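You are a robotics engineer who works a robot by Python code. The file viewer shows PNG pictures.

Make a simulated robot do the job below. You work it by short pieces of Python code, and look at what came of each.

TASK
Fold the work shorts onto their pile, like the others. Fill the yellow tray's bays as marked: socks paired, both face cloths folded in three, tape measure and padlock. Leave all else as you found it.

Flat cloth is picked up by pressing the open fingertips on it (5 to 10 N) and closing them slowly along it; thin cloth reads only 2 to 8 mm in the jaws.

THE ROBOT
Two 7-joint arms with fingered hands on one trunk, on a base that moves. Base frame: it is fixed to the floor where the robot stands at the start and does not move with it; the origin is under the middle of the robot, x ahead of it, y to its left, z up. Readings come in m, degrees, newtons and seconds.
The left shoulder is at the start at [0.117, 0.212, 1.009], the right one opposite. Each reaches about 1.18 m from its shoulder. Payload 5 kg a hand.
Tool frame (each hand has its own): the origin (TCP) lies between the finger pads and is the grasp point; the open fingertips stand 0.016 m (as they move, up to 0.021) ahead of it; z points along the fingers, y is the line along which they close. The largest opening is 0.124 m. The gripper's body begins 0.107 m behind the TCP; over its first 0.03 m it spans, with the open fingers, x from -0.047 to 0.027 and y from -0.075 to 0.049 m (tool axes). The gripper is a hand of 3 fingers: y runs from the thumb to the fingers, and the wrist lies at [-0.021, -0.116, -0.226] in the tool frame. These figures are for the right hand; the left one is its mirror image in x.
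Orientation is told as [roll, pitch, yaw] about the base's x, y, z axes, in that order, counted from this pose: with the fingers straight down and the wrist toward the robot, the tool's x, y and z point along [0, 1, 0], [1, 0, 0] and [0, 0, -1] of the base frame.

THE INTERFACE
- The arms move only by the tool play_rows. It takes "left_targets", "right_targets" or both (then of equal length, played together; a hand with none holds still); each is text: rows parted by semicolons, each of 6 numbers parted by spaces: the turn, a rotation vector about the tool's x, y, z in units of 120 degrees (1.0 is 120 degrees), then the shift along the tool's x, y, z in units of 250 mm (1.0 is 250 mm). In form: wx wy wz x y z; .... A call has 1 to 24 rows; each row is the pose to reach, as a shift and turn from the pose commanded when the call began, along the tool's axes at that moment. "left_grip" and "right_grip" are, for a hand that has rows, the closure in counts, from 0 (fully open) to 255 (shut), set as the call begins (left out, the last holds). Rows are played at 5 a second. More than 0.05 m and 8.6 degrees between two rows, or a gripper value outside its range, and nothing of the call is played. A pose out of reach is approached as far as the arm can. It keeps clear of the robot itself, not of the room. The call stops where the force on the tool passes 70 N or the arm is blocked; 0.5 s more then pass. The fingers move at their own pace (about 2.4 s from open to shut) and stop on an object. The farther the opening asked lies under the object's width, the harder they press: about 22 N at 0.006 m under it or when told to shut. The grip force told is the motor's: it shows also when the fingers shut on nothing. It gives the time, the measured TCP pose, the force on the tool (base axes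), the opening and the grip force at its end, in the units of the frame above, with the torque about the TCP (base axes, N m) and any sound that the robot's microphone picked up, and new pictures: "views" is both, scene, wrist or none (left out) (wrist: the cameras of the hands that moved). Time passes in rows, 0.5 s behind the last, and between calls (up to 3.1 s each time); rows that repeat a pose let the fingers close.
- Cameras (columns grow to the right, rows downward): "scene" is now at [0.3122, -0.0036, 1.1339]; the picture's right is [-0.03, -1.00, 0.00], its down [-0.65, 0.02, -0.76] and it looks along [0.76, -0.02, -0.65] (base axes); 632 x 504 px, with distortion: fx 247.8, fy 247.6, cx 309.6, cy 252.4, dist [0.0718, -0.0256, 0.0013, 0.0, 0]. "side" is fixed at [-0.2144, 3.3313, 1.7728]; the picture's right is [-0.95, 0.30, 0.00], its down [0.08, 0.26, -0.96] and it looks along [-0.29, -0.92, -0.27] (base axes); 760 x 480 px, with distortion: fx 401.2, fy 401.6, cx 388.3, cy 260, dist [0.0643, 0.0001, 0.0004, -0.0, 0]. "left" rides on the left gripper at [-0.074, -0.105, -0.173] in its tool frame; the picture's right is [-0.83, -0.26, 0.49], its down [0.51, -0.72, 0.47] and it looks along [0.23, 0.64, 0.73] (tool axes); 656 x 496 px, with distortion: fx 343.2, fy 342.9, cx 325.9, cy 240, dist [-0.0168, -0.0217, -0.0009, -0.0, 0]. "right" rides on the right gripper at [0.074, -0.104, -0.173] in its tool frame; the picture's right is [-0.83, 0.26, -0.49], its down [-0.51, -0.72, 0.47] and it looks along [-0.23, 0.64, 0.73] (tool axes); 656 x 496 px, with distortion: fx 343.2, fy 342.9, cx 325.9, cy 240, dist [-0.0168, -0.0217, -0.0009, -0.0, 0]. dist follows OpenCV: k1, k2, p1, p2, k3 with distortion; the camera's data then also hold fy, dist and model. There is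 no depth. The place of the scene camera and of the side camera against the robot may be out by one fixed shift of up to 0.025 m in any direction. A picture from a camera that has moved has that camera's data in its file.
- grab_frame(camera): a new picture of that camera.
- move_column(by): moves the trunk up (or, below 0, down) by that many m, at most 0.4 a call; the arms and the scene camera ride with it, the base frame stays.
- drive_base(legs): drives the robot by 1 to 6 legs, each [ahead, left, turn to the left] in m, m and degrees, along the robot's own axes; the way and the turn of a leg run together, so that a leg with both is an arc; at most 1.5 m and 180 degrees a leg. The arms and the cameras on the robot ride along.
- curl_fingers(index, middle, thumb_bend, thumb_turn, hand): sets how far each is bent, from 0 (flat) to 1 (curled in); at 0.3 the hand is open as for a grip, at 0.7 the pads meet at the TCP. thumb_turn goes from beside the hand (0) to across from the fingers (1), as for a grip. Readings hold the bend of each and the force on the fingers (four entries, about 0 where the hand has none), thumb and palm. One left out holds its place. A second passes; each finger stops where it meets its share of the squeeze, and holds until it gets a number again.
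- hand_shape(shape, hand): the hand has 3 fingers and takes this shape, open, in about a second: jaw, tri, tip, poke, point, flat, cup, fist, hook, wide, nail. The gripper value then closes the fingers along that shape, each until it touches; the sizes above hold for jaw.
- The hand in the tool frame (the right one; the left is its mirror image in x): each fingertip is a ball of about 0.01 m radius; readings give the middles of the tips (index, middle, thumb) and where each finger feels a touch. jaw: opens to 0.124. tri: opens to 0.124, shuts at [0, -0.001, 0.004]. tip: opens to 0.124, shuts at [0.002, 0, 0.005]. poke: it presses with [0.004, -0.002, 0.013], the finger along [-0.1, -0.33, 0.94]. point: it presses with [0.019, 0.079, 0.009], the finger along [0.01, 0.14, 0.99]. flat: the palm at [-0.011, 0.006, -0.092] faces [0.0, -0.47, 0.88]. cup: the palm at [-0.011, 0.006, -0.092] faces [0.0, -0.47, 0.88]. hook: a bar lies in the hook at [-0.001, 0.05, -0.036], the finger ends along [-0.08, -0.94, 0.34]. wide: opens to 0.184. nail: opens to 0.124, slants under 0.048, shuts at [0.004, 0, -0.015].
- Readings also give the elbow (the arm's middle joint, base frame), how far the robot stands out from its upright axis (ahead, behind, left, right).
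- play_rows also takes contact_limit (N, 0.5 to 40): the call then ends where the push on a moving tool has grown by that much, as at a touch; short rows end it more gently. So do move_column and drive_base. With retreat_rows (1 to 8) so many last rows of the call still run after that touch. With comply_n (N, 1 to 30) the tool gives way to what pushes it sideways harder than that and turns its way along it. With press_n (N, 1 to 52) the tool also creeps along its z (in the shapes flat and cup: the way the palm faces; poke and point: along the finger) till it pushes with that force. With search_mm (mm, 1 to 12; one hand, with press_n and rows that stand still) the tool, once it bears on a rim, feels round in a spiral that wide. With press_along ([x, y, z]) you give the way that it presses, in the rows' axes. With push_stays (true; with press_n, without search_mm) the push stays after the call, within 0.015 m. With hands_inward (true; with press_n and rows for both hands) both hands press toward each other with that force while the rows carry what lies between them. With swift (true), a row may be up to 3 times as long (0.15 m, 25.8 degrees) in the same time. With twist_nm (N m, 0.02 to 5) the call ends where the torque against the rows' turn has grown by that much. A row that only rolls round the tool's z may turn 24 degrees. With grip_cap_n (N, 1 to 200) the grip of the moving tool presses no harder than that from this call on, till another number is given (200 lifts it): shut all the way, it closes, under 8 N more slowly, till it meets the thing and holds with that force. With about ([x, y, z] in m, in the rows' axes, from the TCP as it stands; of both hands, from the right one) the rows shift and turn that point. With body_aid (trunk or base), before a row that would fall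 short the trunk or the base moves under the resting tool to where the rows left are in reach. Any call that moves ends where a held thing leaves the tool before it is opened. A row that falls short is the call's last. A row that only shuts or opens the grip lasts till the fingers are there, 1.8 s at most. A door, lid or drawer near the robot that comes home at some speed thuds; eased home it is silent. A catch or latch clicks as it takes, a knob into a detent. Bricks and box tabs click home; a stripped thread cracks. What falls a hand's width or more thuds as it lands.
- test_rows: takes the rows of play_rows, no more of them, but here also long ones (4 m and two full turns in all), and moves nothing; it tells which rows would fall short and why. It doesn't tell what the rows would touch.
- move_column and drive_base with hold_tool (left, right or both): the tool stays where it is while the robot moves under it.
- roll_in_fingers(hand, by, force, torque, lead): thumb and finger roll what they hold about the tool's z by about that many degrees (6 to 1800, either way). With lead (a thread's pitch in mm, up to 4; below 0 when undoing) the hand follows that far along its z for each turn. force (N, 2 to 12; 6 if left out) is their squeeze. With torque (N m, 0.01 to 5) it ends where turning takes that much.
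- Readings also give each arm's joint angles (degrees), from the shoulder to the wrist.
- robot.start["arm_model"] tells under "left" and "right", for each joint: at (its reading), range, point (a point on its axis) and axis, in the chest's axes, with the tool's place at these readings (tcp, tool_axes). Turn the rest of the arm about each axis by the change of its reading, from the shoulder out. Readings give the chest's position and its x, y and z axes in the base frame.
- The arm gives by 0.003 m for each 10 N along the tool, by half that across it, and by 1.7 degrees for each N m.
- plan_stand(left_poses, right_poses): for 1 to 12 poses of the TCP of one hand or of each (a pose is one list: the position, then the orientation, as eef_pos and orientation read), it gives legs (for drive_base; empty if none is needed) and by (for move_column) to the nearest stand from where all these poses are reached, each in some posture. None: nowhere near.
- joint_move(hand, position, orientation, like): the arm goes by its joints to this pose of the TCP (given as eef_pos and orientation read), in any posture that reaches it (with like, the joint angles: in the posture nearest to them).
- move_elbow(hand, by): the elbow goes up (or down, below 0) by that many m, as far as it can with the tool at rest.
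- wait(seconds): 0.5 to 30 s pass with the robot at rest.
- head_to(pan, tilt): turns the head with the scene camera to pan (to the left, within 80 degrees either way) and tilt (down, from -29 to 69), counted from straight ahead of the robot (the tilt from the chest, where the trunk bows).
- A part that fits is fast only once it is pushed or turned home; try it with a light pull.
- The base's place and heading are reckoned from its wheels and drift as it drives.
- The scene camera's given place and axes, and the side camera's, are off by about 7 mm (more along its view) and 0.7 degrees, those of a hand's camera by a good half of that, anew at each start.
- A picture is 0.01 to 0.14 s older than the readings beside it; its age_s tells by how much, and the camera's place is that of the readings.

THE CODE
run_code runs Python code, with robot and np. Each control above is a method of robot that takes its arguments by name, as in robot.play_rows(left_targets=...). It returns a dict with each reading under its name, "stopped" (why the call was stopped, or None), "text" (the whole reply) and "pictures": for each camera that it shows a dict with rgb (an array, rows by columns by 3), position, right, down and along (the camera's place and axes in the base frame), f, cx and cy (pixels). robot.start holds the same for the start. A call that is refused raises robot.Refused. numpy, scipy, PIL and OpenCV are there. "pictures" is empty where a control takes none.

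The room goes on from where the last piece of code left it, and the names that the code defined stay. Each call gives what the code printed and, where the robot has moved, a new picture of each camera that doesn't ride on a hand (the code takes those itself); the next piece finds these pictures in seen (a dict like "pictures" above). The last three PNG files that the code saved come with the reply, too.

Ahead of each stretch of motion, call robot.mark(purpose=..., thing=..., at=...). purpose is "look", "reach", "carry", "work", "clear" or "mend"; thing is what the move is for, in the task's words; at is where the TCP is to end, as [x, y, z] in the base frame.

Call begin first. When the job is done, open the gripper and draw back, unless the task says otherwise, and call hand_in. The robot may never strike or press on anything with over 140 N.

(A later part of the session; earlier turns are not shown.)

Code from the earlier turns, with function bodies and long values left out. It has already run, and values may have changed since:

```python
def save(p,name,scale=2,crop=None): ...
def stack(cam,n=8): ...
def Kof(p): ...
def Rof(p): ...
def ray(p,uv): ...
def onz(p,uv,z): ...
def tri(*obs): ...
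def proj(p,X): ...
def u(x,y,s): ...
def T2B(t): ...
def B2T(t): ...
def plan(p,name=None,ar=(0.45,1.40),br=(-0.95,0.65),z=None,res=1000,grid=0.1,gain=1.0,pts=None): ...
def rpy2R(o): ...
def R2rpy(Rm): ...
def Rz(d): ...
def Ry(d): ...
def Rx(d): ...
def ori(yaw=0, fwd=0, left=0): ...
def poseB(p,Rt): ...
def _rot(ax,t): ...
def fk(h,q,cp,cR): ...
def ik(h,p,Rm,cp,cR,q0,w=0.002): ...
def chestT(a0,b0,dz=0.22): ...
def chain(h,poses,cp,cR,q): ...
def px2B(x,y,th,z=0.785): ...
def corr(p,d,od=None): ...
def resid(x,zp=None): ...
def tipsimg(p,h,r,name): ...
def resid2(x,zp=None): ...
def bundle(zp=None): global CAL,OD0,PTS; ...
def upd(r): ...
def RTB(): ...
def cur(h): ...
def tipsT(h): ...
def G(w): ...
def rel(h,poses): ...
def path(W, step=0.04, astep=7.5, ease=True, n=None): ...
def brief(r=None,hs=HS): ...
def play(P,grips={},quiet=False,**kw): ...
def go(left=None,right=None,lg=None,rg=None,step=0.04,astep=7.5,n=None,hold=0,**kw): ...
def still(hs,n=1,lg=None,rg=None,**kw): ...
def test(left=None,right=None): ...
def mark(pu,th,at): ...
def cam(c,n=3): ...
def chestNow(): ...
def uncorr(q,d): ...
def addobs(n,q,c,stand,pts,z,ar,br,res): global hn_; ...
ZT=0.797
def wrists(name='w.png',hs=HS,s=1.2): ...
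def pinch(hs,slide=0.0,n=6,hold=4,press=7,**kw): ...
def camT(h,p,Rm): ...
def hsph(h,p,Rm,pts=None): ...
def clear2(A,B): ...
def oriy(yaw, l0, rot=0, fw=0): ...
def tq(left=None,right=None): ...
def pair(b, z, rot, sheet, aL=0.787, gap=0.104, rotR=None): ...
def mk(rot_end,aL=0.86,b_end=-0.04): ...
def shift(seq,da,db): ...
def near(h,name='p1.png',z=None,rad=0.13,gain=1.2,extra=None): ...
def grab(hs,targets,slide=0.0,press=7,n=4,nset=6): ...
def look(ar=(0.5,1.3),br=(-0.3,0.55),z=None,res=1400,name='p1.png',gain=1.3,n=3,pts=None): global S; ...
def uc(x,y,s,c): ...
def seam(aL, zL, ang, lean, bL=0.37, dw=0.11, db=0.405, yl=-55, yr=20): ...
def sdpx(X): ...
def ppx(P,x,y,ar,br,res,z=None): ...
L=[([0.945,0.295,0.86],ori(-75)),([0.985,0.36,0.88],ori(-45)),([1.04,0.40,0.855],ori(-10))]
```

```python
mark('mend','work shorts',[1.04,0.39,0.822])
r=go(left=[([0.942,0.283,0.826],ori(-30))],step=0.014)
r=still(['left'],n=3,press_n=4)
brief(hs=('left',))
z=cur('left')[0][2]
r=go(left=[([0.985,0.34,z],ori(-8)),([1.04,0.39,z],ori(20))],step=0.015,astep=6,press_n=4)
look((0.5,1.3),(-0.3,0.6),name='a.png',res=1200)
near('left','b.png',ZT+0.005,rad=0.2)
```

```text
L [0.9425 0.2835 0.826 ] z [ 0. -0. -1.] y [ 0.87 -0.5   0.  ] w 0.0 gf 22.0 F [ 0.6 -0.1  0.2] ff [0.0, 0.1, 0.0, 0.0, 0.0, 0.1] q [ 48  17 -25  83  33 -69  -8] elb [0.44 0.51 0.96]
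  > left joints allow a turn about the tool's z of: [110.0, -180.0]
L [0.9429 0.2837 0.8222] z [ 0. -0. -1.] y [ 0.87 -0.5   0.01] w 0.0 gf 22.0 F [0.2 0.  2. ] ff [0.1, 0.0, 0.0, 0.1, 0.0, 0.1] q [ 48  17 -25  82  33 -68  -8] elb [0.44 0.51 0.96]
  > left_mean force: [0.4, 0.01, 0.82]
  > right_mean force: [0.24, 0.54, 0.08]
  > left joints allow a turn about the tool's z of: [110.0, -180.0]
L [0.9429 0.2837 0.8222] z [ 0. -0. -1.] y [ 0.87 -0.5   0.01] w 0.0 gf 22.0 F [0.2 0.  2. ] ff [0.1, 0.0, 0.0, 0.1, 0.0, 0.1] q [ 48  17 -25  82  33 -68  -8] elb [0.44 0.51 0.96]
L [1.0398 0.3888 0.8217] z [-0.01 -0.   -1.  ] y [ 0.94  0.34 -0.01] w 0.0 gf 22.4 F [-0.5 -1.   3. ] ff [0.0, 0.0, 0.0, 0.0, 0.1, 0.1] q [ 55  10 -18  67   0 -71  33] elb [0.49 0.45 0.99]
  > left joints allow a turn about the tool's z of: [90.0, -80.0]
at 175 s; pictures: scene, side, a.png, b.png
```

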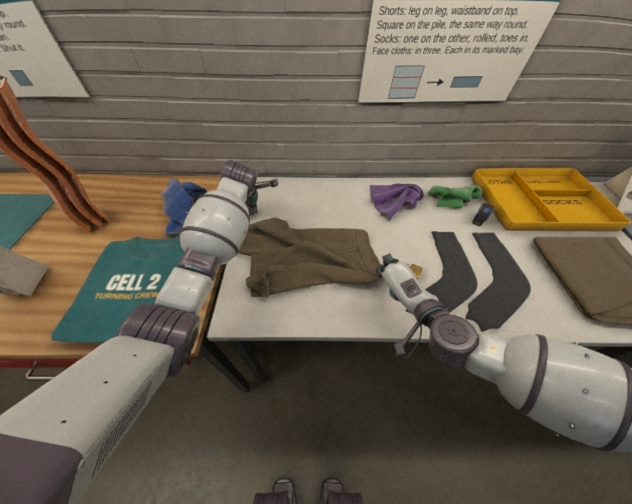

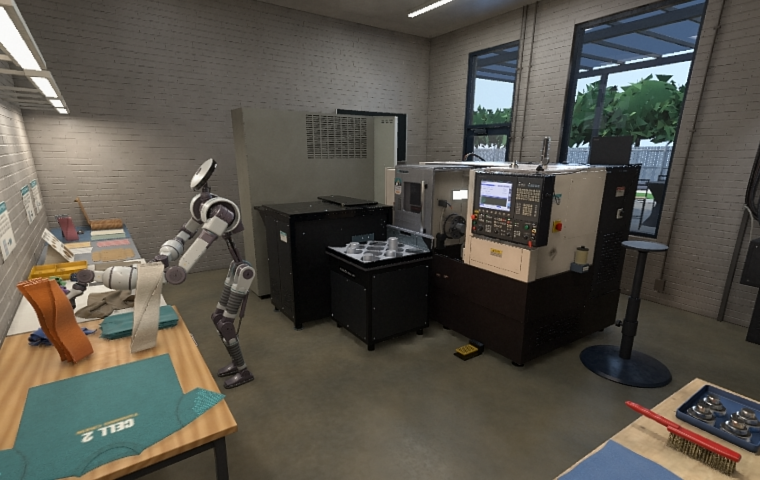

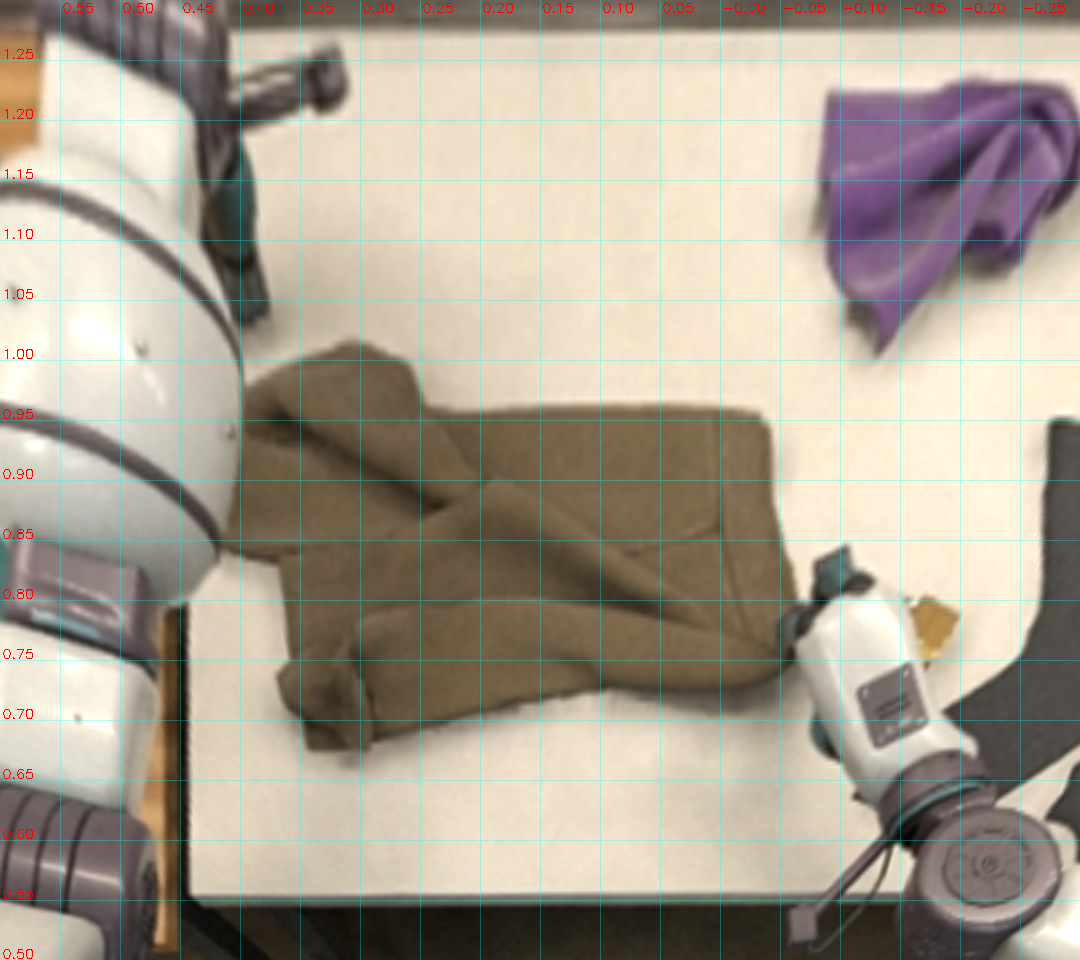

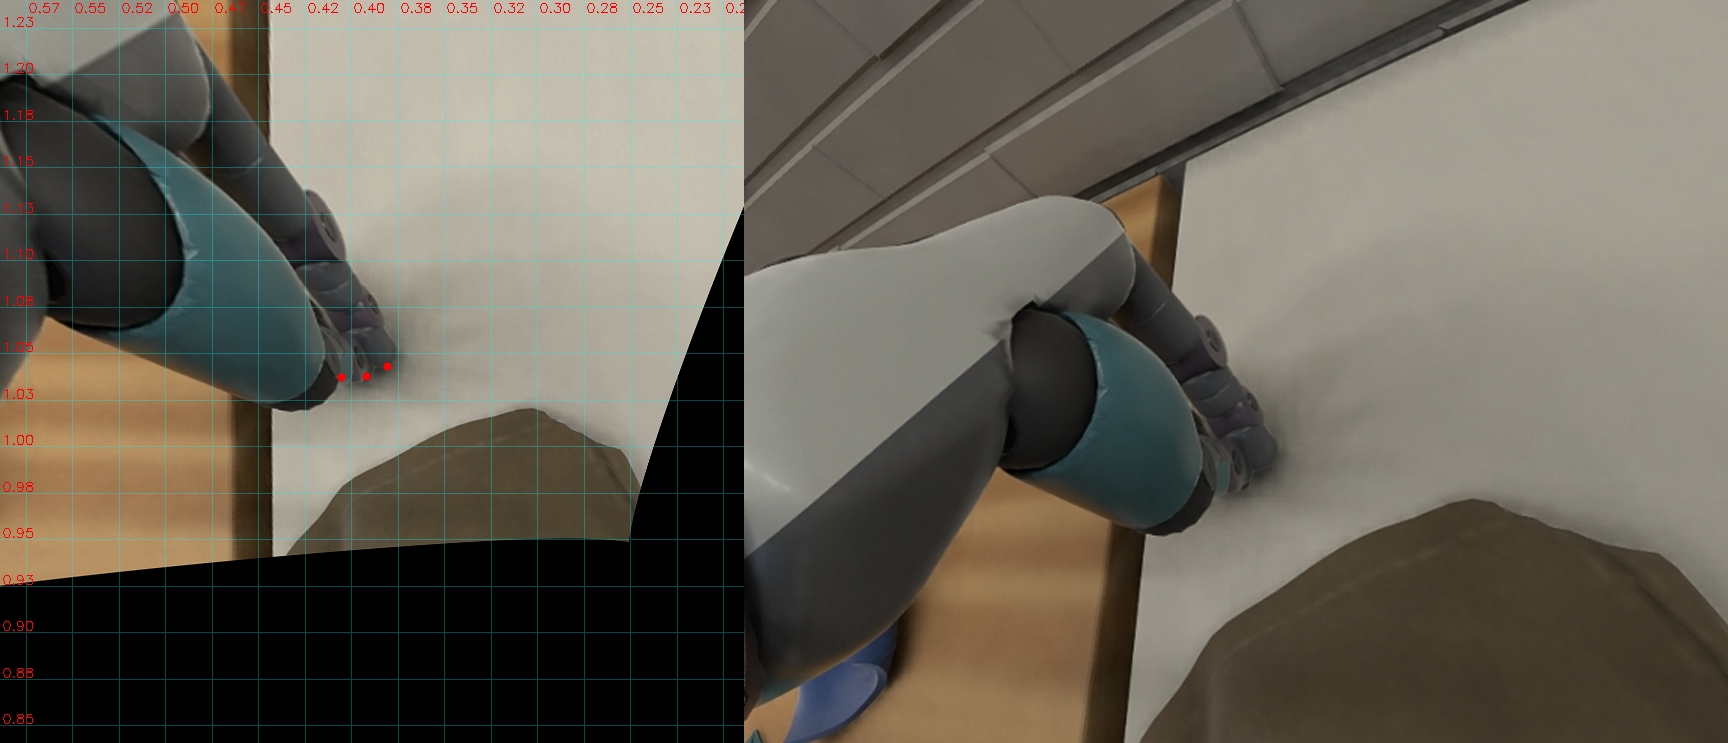

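```python
L=[([1.03,0.375,0.86],ori(0)),([0.982,0.312,0.868],ori(-97))]
print(tq(left=L))
mark('mend','work shorts',[0.982,0.312,0.868])
r=go(left=L,lg=G(0.05),step=0.03,astep=8)
near('left','b.png',ZT+0.006,rad=0.13)
print(tipsT('left'))
look((0.5,1.3),(-0.3,0.6),name='a.png',res=1200)
```

```text
every row is in reach
L [0.982  0.3121 0.8665] z [ 0.01 -0.   -1.  ] y [-0.13 -0.99  0.  ] w 0.049 gf 0.1 F [0.4 0.1 0.4] ff [0.0, 0.0, 0.0, 0.0, 0.0, 0.1] q [ 72  14 -30  44  69 -91 -87] elb [0.58 0.48 1.1 ]
  > left joints allow a turn about the tool's z of: [20.0, -230.0]
[[0.9707 0.2801 0.8618]
 [0.9936 0.276  0.862 ]
 [0.9863 0.3481 0.8621]]
at 181 s; pictures: scene, side, b.png, a.png
```

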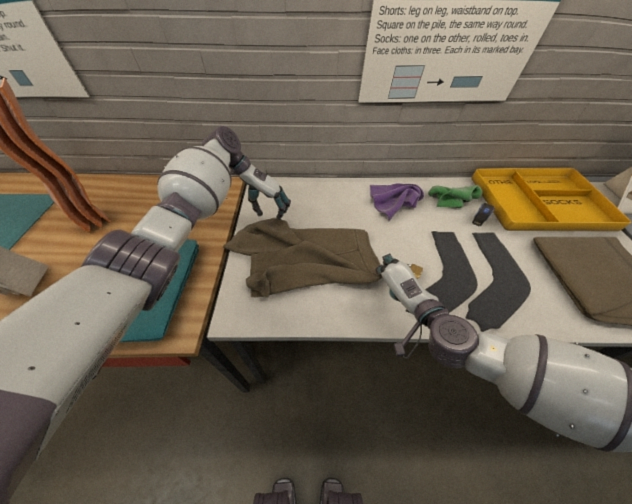

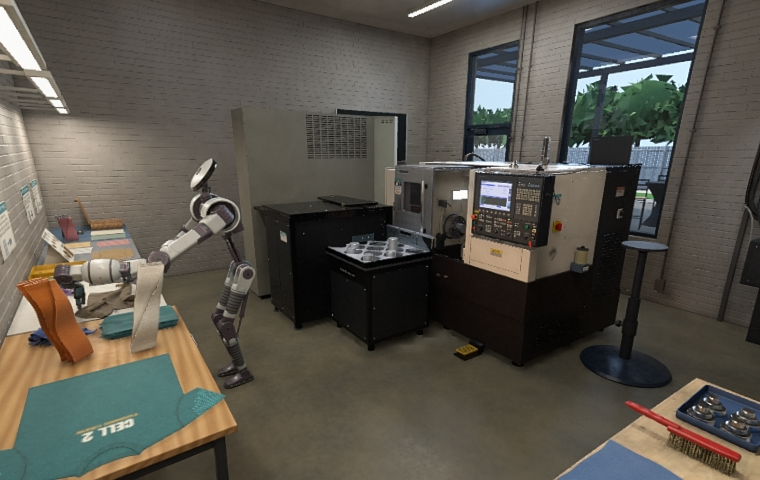

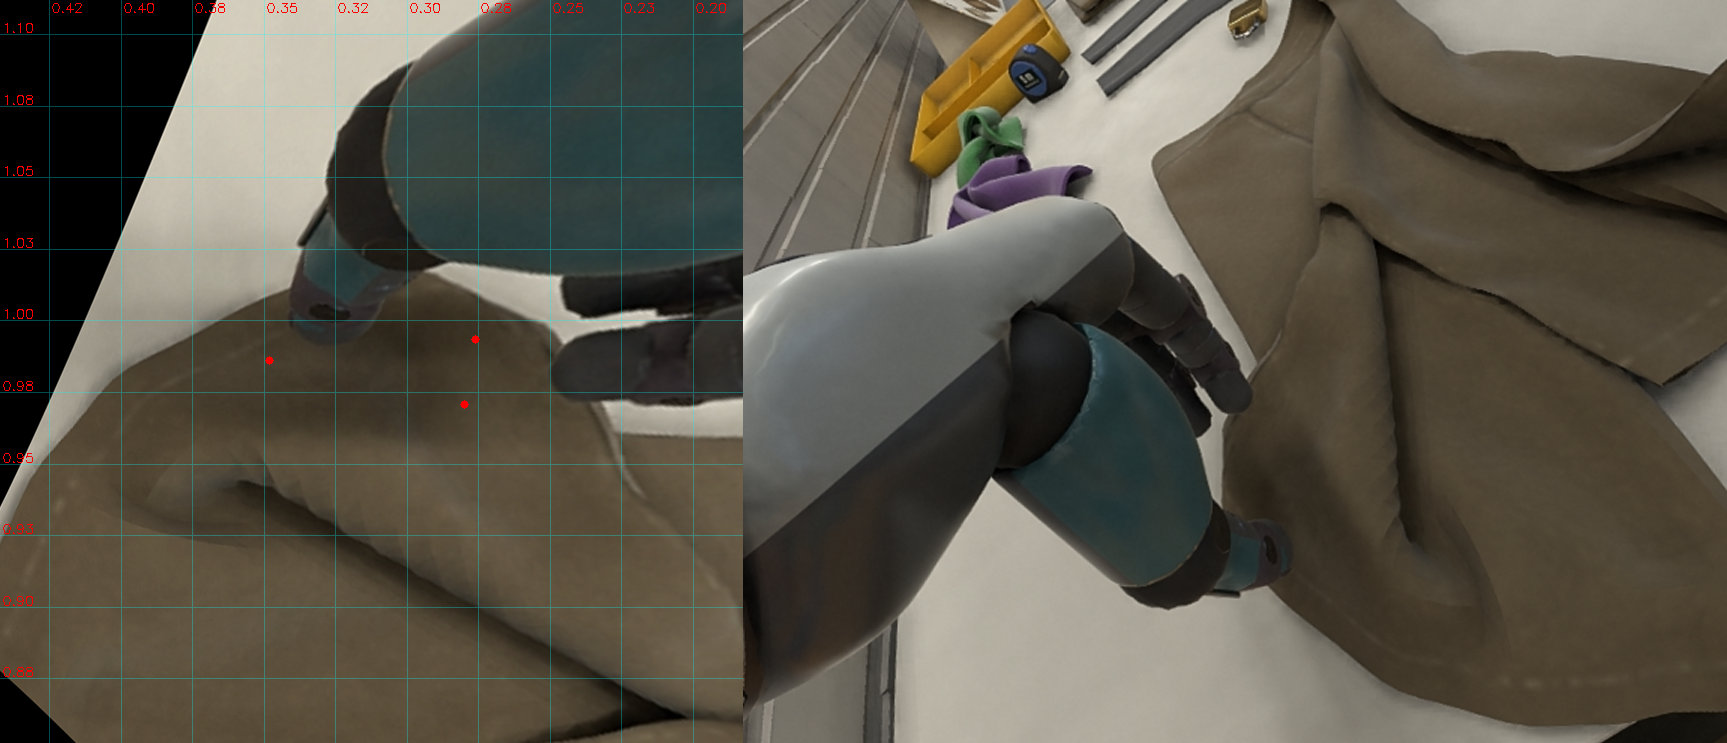

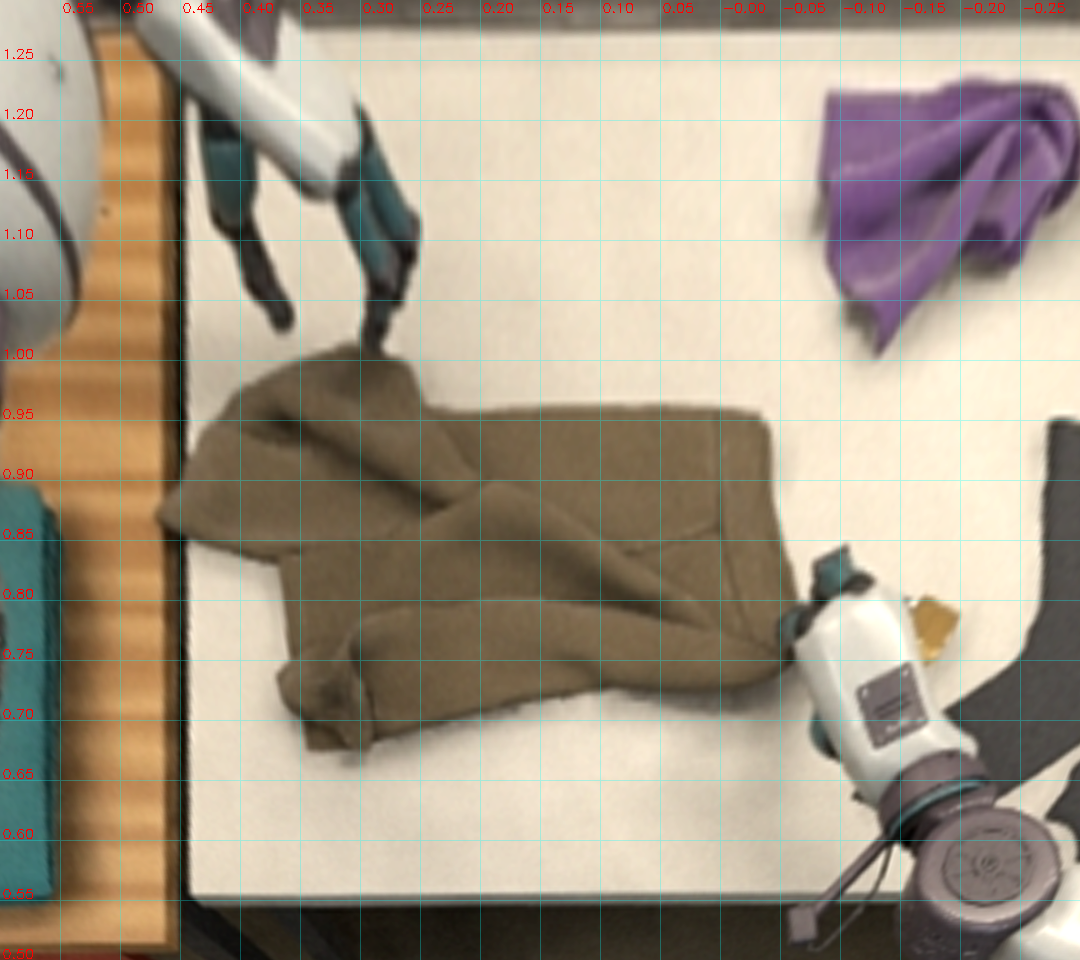

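```python
mark('mend','work shorts',[0.981,0.312,0.823])
r=grab(['left'],[([0.981,0.312,0.836],ori(-97))],press=7)
r=go(left=[([0.985,0.313,0.852],ori(-93))],step=0.012)
near('left','b.png',ZT+0.02,rad=0.13)
```

```text
contact [array([0.9803, 0.3118, 0.8246])] [2.2]
L [0.981  0.3116 0.8237] z [-0. -0. -1.] y [-0.12 -0.99  0.  ] w 0.0 gf 22.0 F [ 1.  -0.3  6. ] ff [0.0, 0.0, 0.0, 0.0, 0.0, 0.0] q [ 72  12 -30  37  68 -88 -91] elb [0.58 0.46 1.1 ]
  > left_mean force: [0.9, -1.21, 6.79]
  > right_mean force: [0.4, 0.36, 0.1]
  > left joints allow a turn about the tool's z of: [10.0, -220.0]
L [0.9849 0.3139 0.8488] z [ 0.  0. -1.] y [-0.05 -1.   -0.  ] w 0.0 gf 21.6 F [ 0.1 -0.3  0.2] ff [0.0, 0.1, 0.0, 0.0, 0.1, 0.0] q [ 71  14 -29  43  68 -88 -84] elb [0.57 0.48 1.09]
  > left joints allow a turn about the tool's z of: [20.0, -220.0]
at 188 s; pictures: scene, side, b.png
```

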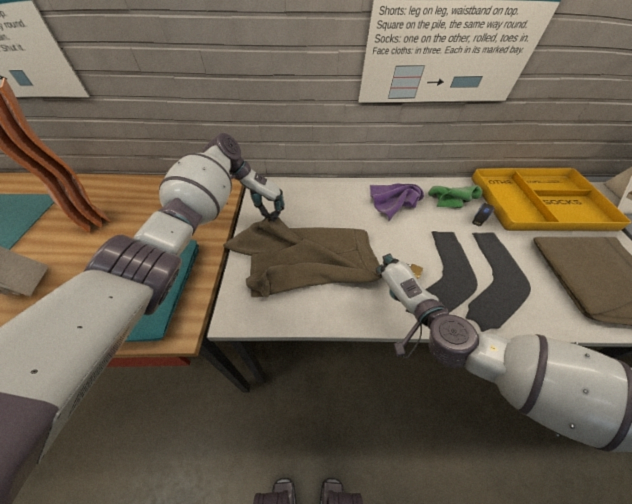

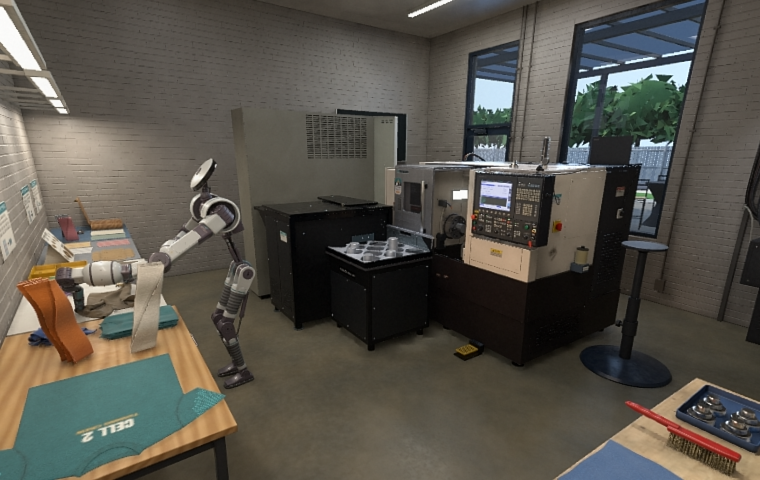

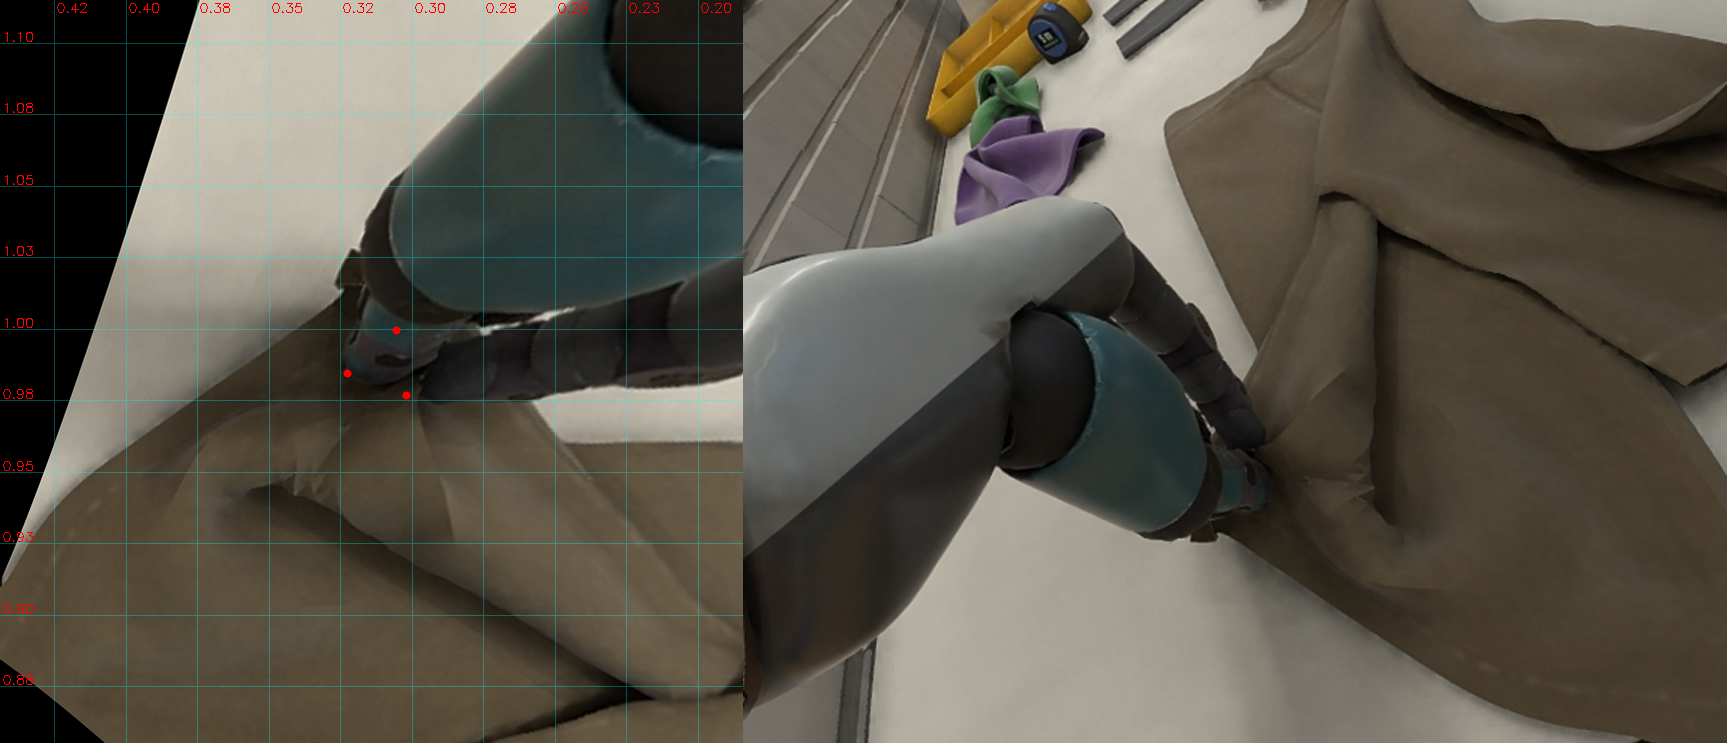

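```python
L=[([1.02,0.345,0.858],ori(-75)),([1.075,0.368,0.84],ori(-50))]
R=[([0.83,-0.055,0.92],ori(25,30)),([0.95,-0.05,0.95],ori(25,15))]
print(tq(left=L,right=R))
mark('mend','work shorts',[1.075,0.368,0.84])
r=go(left=L,right=R,step=0.025,astep=6)
look((0.5,1.3),(-0.3,0.6),name='a.png',res=1200)
wrists('b.png')
```

```text
every row is in reach
L [1.0744 0.3672 0.8406] z [-0. -0. -1.] y [ 0.64 -0.77  0.  ] w 0.0 gf 22.0 F [-0.2 -0.6  0.2] ff [0.1, 0.0, 0.0, 0.0, 0.1, 0.1] q [ 72  14 -25  38  57 -65 -53] elb [0.58 0.48 1.1 ]
R [ 0.9502 -0.0492  0.9496] z [ 0.26 -0.   -0.97] y [0.87 0.43 0.24] w 0.0 gf 22.2 F [ 0.4  0.8 -0.4] ff [0.0, 0.1, 0.1, 0.0, 0.0, 0.0] q [ 80  52 -78  98  42 -40  34] elb [ 0.46 -0.4   1.2 ]
  > left joints allow a turn about the tool's z of: [10.0, -130.0]
  > right joints allow a turn about the tool's z of: [150.0, -190.0]
at 191 s; pictures: scene, side, a.png, b.png
```

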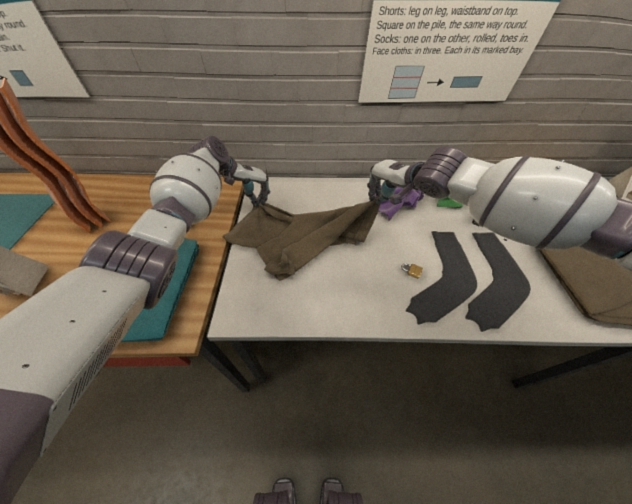

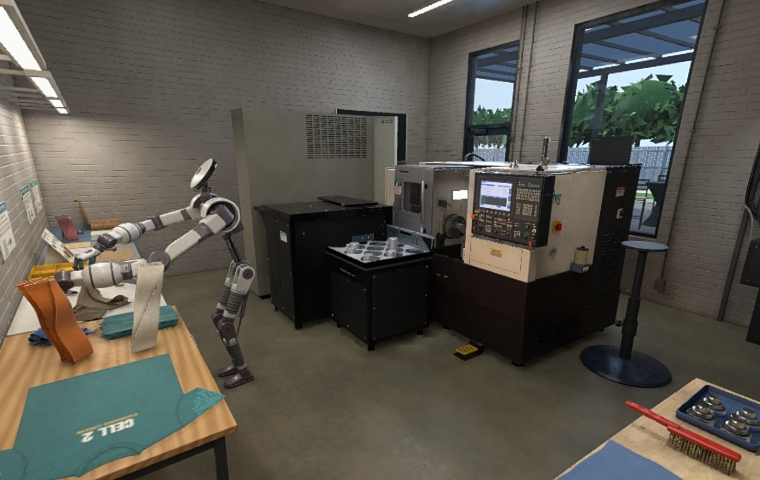

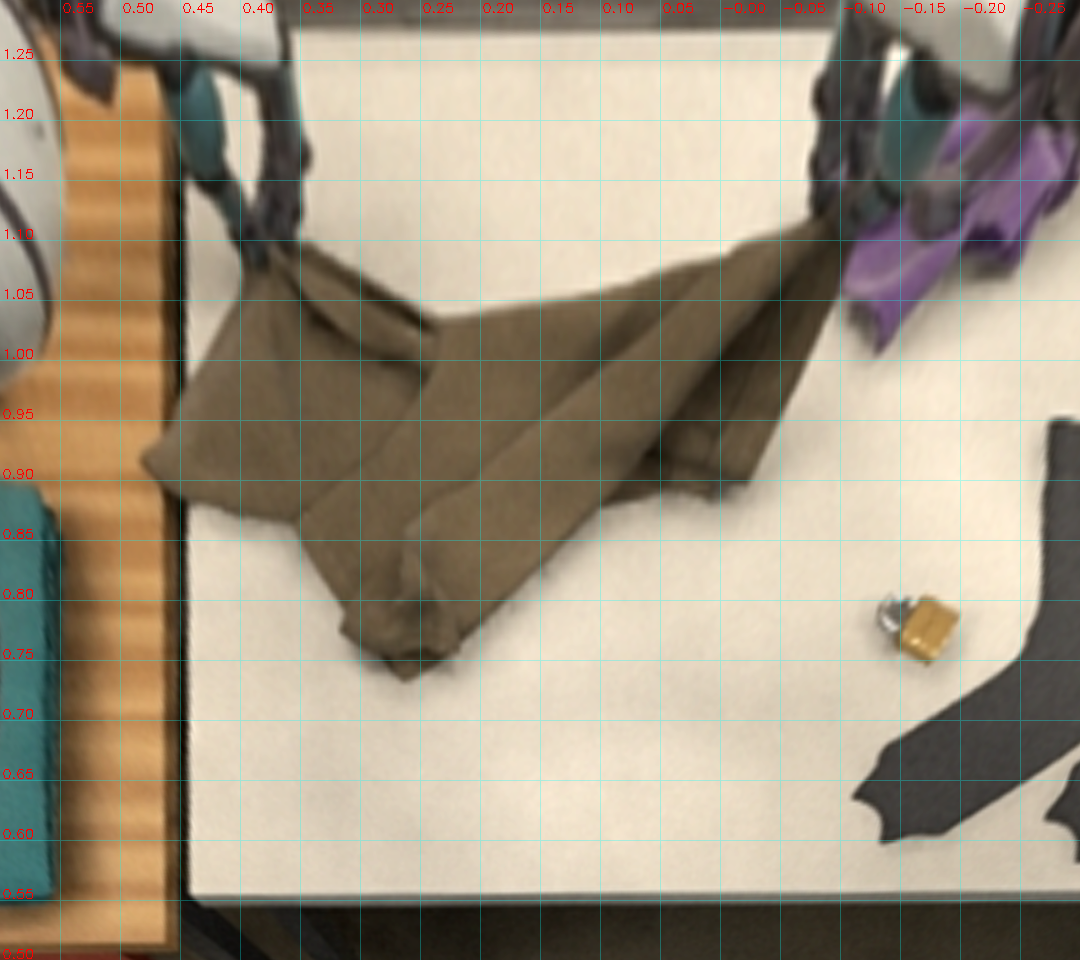

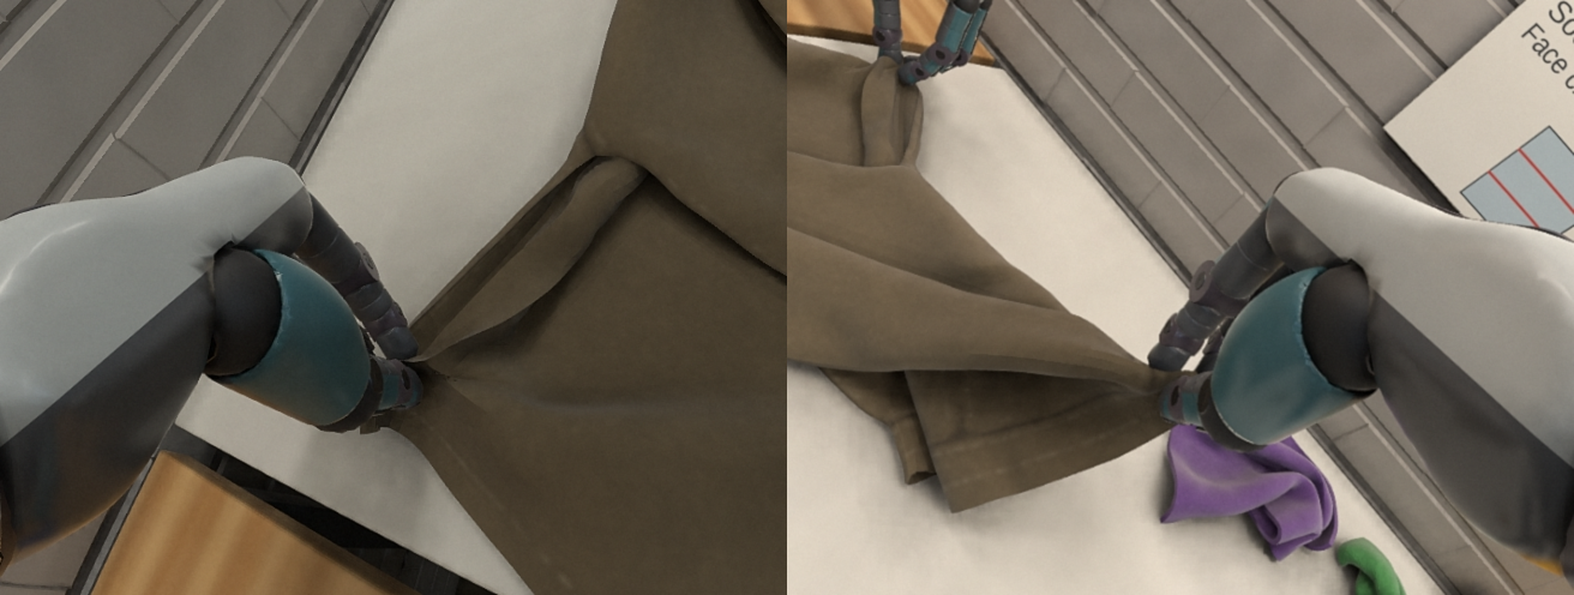

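```python
mark('clear','work shorts',[1.075,0.368,0.87])
r=go(left=[([1.08,0.368,0.829],ori(-50))],step=0.012,quiet=True)
r=still(['left'],n=3,lg=G(0.05),quiet=True)
mark('reach','work shorts',[0.80,0.29,0.90])
L=[([1.075,0.368,0.875],ori(-50)),([0.95,0.34,0.905],ori(-50)),([0.80,0.29,0.90],ori(-50))]
print(tq(left=L))
r=go(left=L,step=0.04)
look((0.5,1.3),(-0.3,0.6),name='a.png',res=1200)
near('left','b.png',ZT+0.015,rad=0.13)
```

```text
every row is in reach
L [0.799  0.2903 0.8992] z [ 0.    0.01 -1.  ] y [ 0.64 -0.77 -0.  ] w 0.0493 gf 0.1 F [0.6 0.2 0.1] ff [0.0, 0.1, 0.0, 0.0, 0.0, 0.1] q [ 42  29 -25 107  50 -79 -16] elb [0.38 0.6  0.97]
  > left joints allow a turn about the tool's z of: [180.0, -140.0]
at 196 s; pictures: scene, side, a.png, b.png
```

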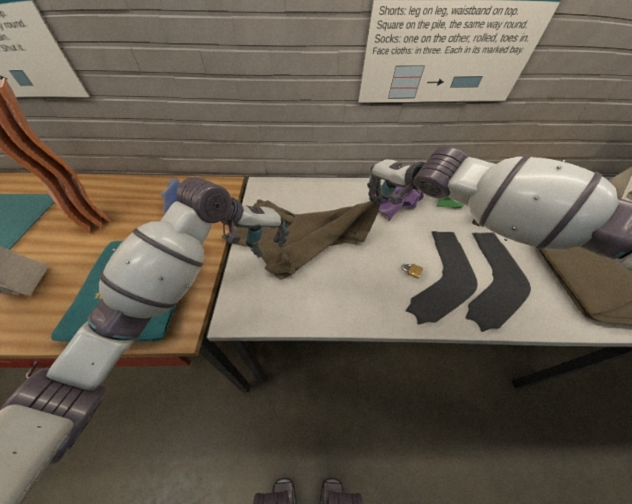

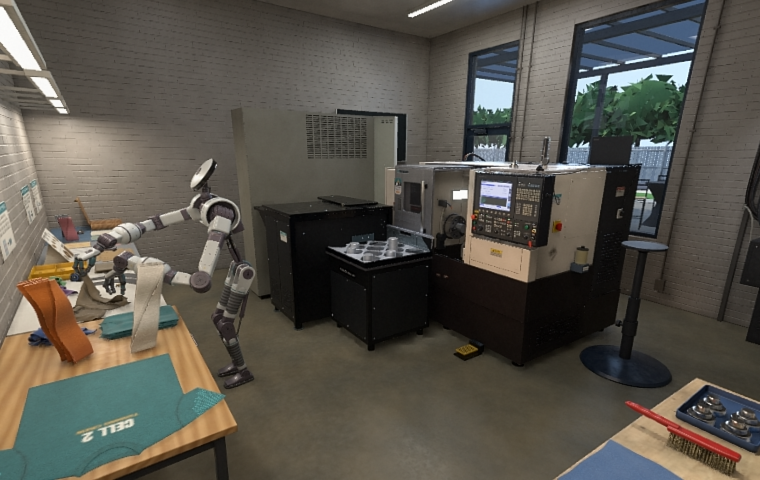

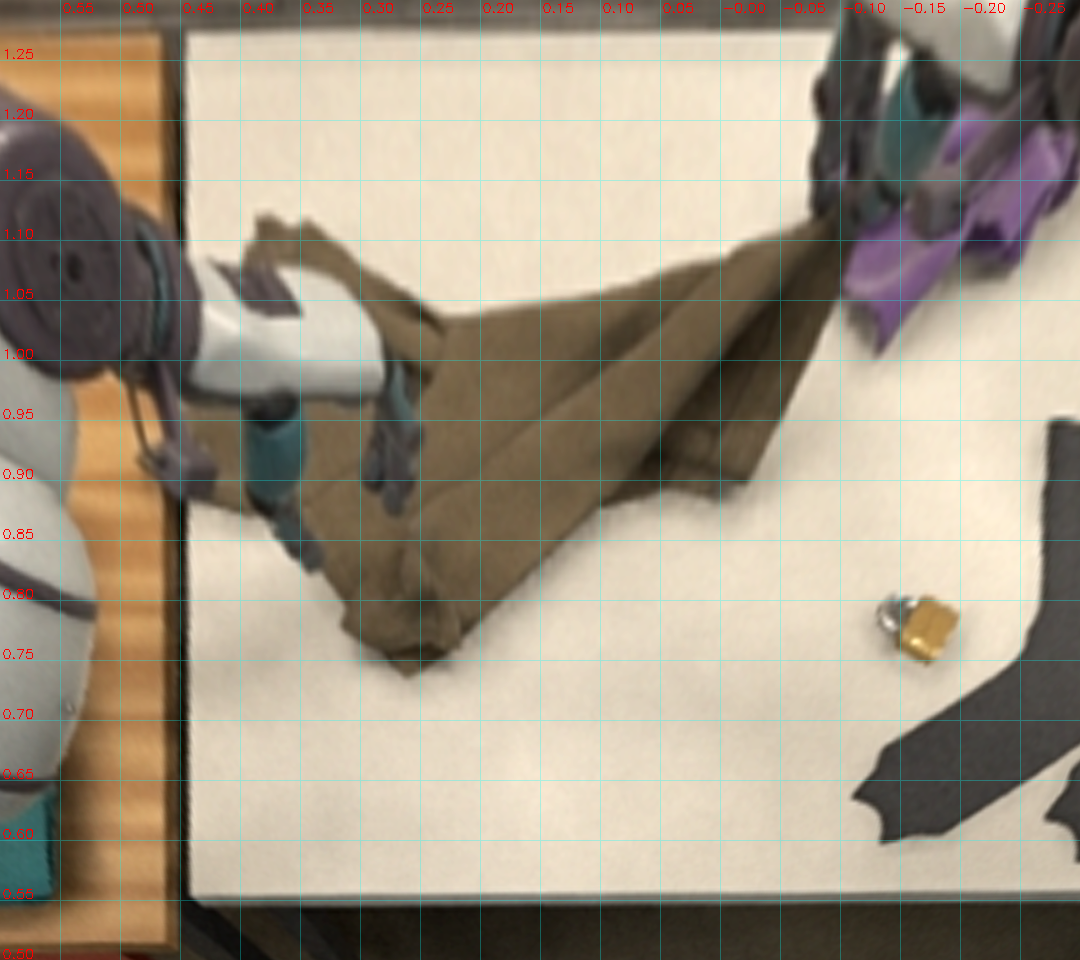

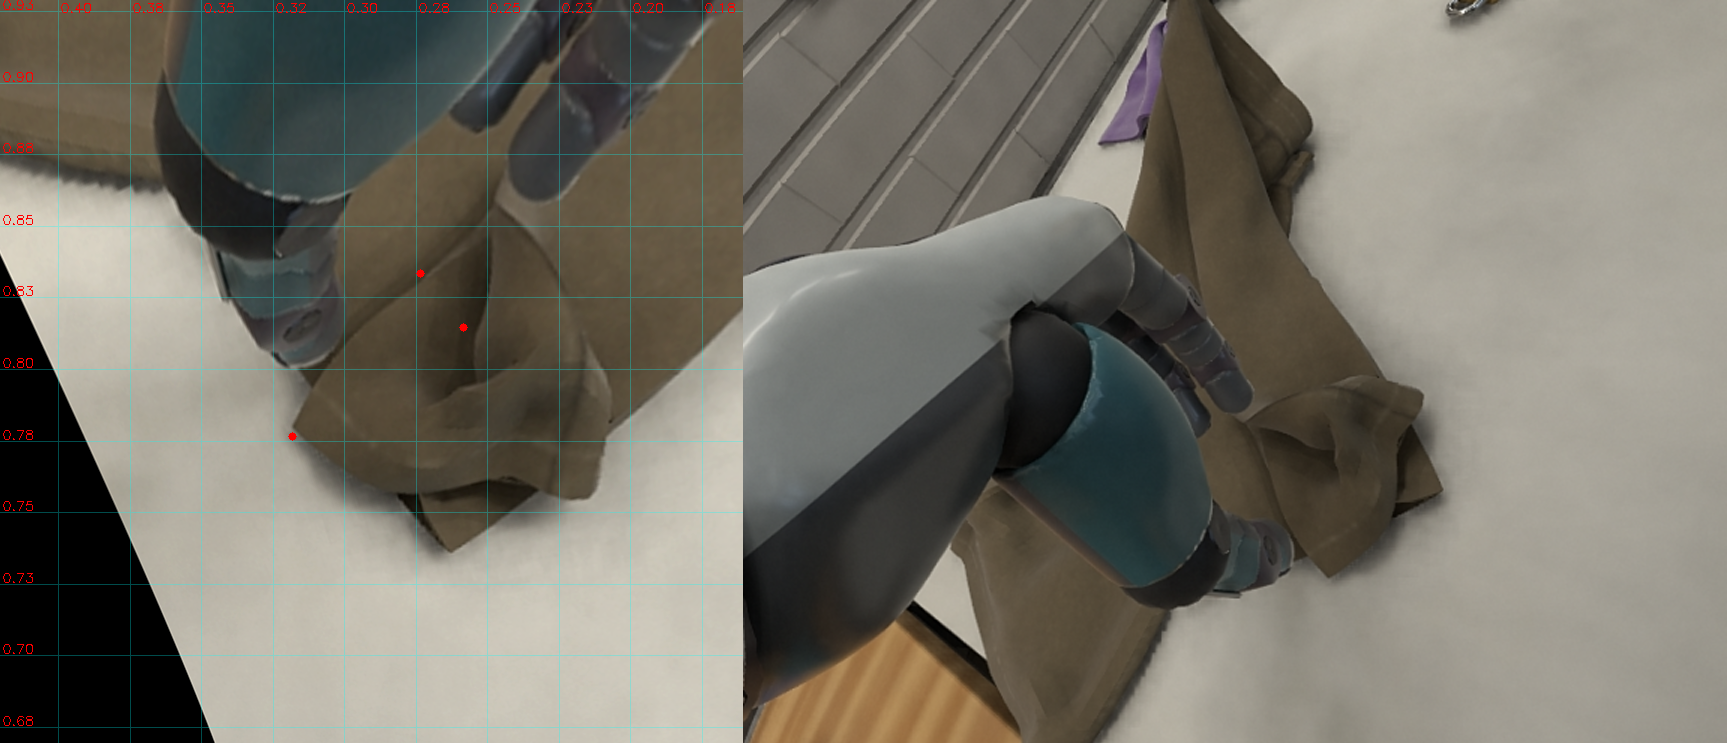

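```python
PL=cam('left',6); PS=cam('scene',10); PR=cam('right',6)
save(PL,'a.png',5,crop=(300,220,500,410))
save(PS,'b.png',14,crop=(250,235,320,290))
save(PR,'c.png',1.6)
```

```text
at 196 s; pictures: a.png, b.png, c.png
```

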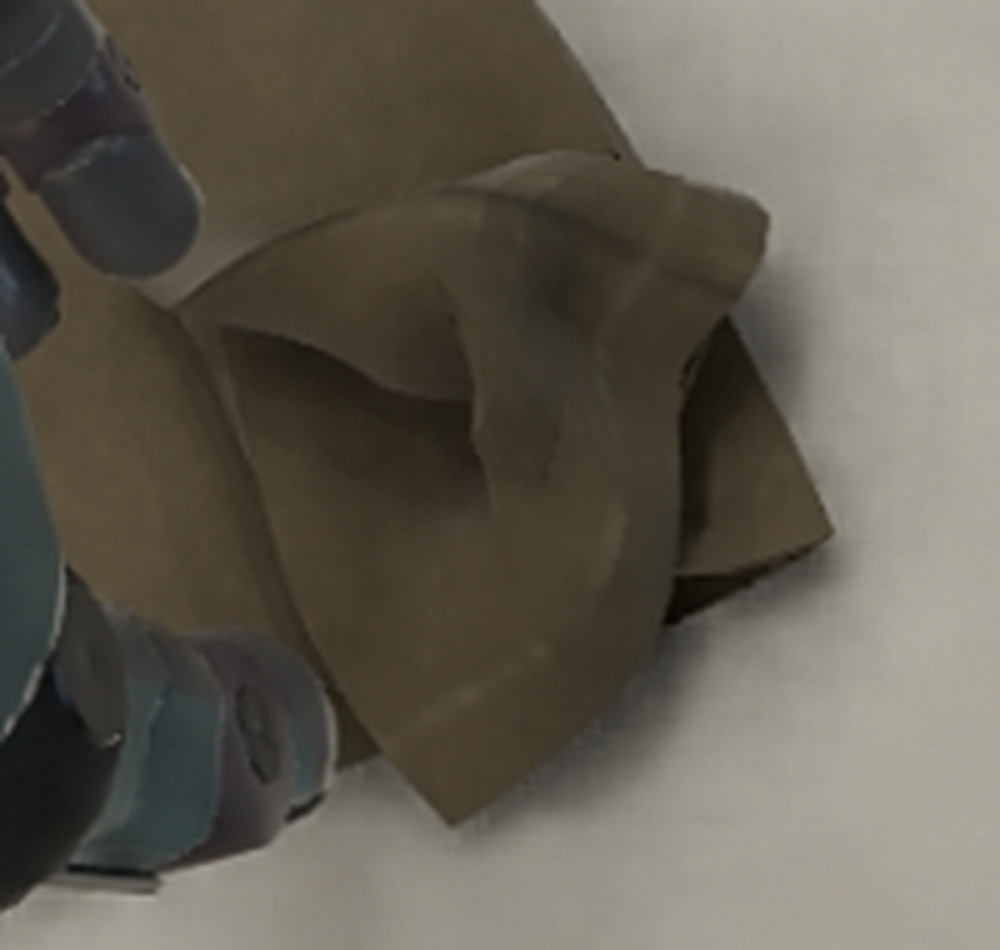

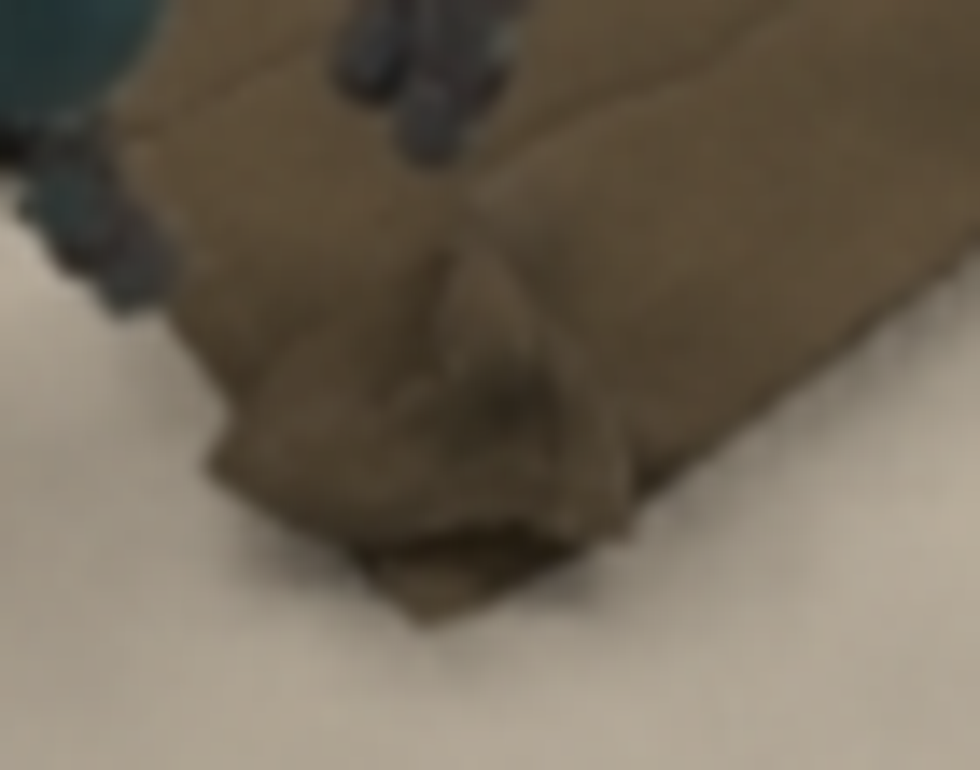

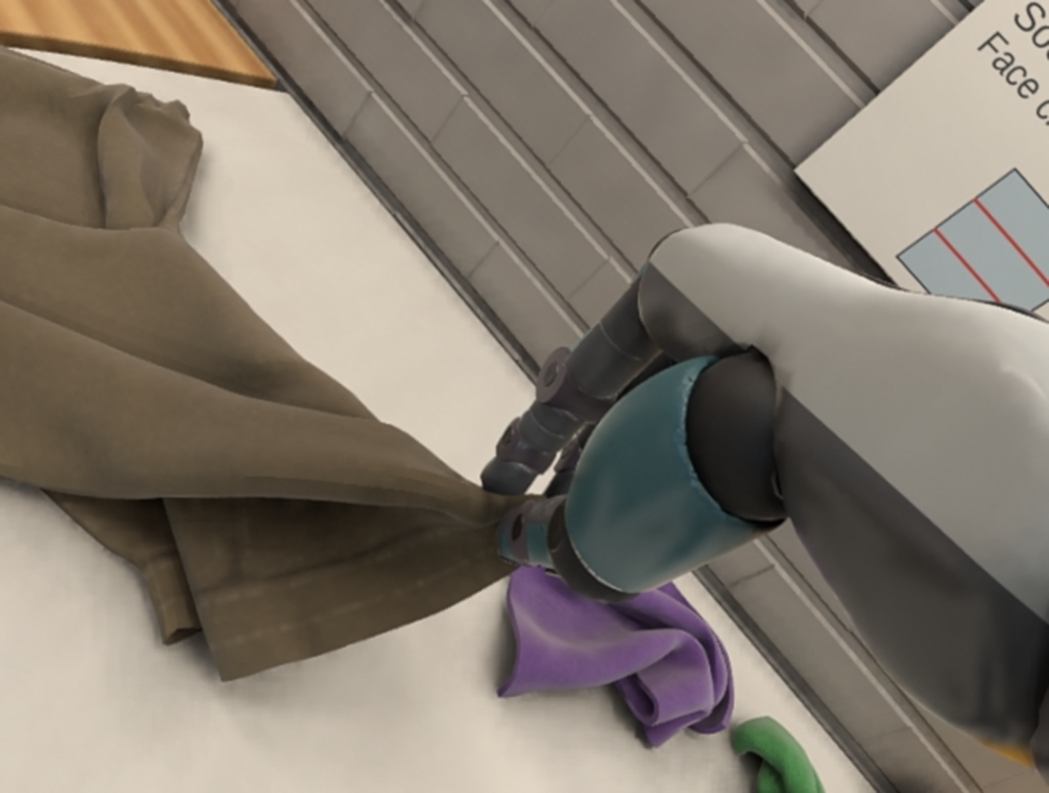

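```python
def LC(x,y): return (300+(x+.5)/5-.5,220+(y+.5)/5-.5)
def SC(x,y): return (250+(x+.5)/14-.5,235+(y+.5)/14-.5)
for n,l,s in [('tip',(765,215),(625,535)),('fold',(833,533),(425,625)),('fold2',(455,825),(207,465)),('arch',(682,400),(490,515)),('seamfold',(175,308),(470,185))]:
    print(n,tri((PL,LC(*l)),(PS,SC(*s))))
```

```text
tip (array([0.6545, 0.4323, 0.8104]), [0.0021, 0.0021])
fold (array([0.6258, 0.4705, 0.796 ]), [0.0018, 0.0018])
fold2 (array([0.6573, 0.5407, 0.7838]), [0.0013, 0.0013])
arch (array([0.6523, 0.4646, 0.8062]), [0.0019, 0.0019])
seamfold (array([0.7221, 0.4954, 0.8353]), [0.0033, 0.0033])
at 196 s; pictures: none, as the robot has not moved
```

```python
L=[([0.785,0.265,0.89],ori(15)),([0.772,0.243,0.87],ori(72))]
t=tq(left=L+[([0.772,0.243,0.833],ori(72))]); print(t)
if 'short' not in t:
    mark('reach','work shorts',[0.772,0.243,0.87])
    r=go(left=L,lg=G(0.045),step=0.04,astep=8.3)
    near('left','b.png',ZT+0.018,rad=0.10)
    print(tipsT('left'))
    PL2=cam('left',6)
```

```text
every row is in reach
L [0.773  0.243  0.8701] z [ 0.   -0.01 -1.  ] y [ 0.31  0.95 -0.01] w 0.0449 gf 0.1 F [ 0.1  0.4 -0.4] ff [0.0, 0.1, 0.0, 0.0, 0.0, 0.0] q [  34  -11  -20  101  -46 -115   72] elb [0.34 0.28 0.9 ]
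  > left joints allow a turn about the tool's z of: [310.0, -20.0]
[[0.7916 0.2703 0.8645]
 [0.7677 0.278  0.8654]
 [0.7628 0.211  0.8666]]
at 200 s; pictures: scene, side, b.png
```

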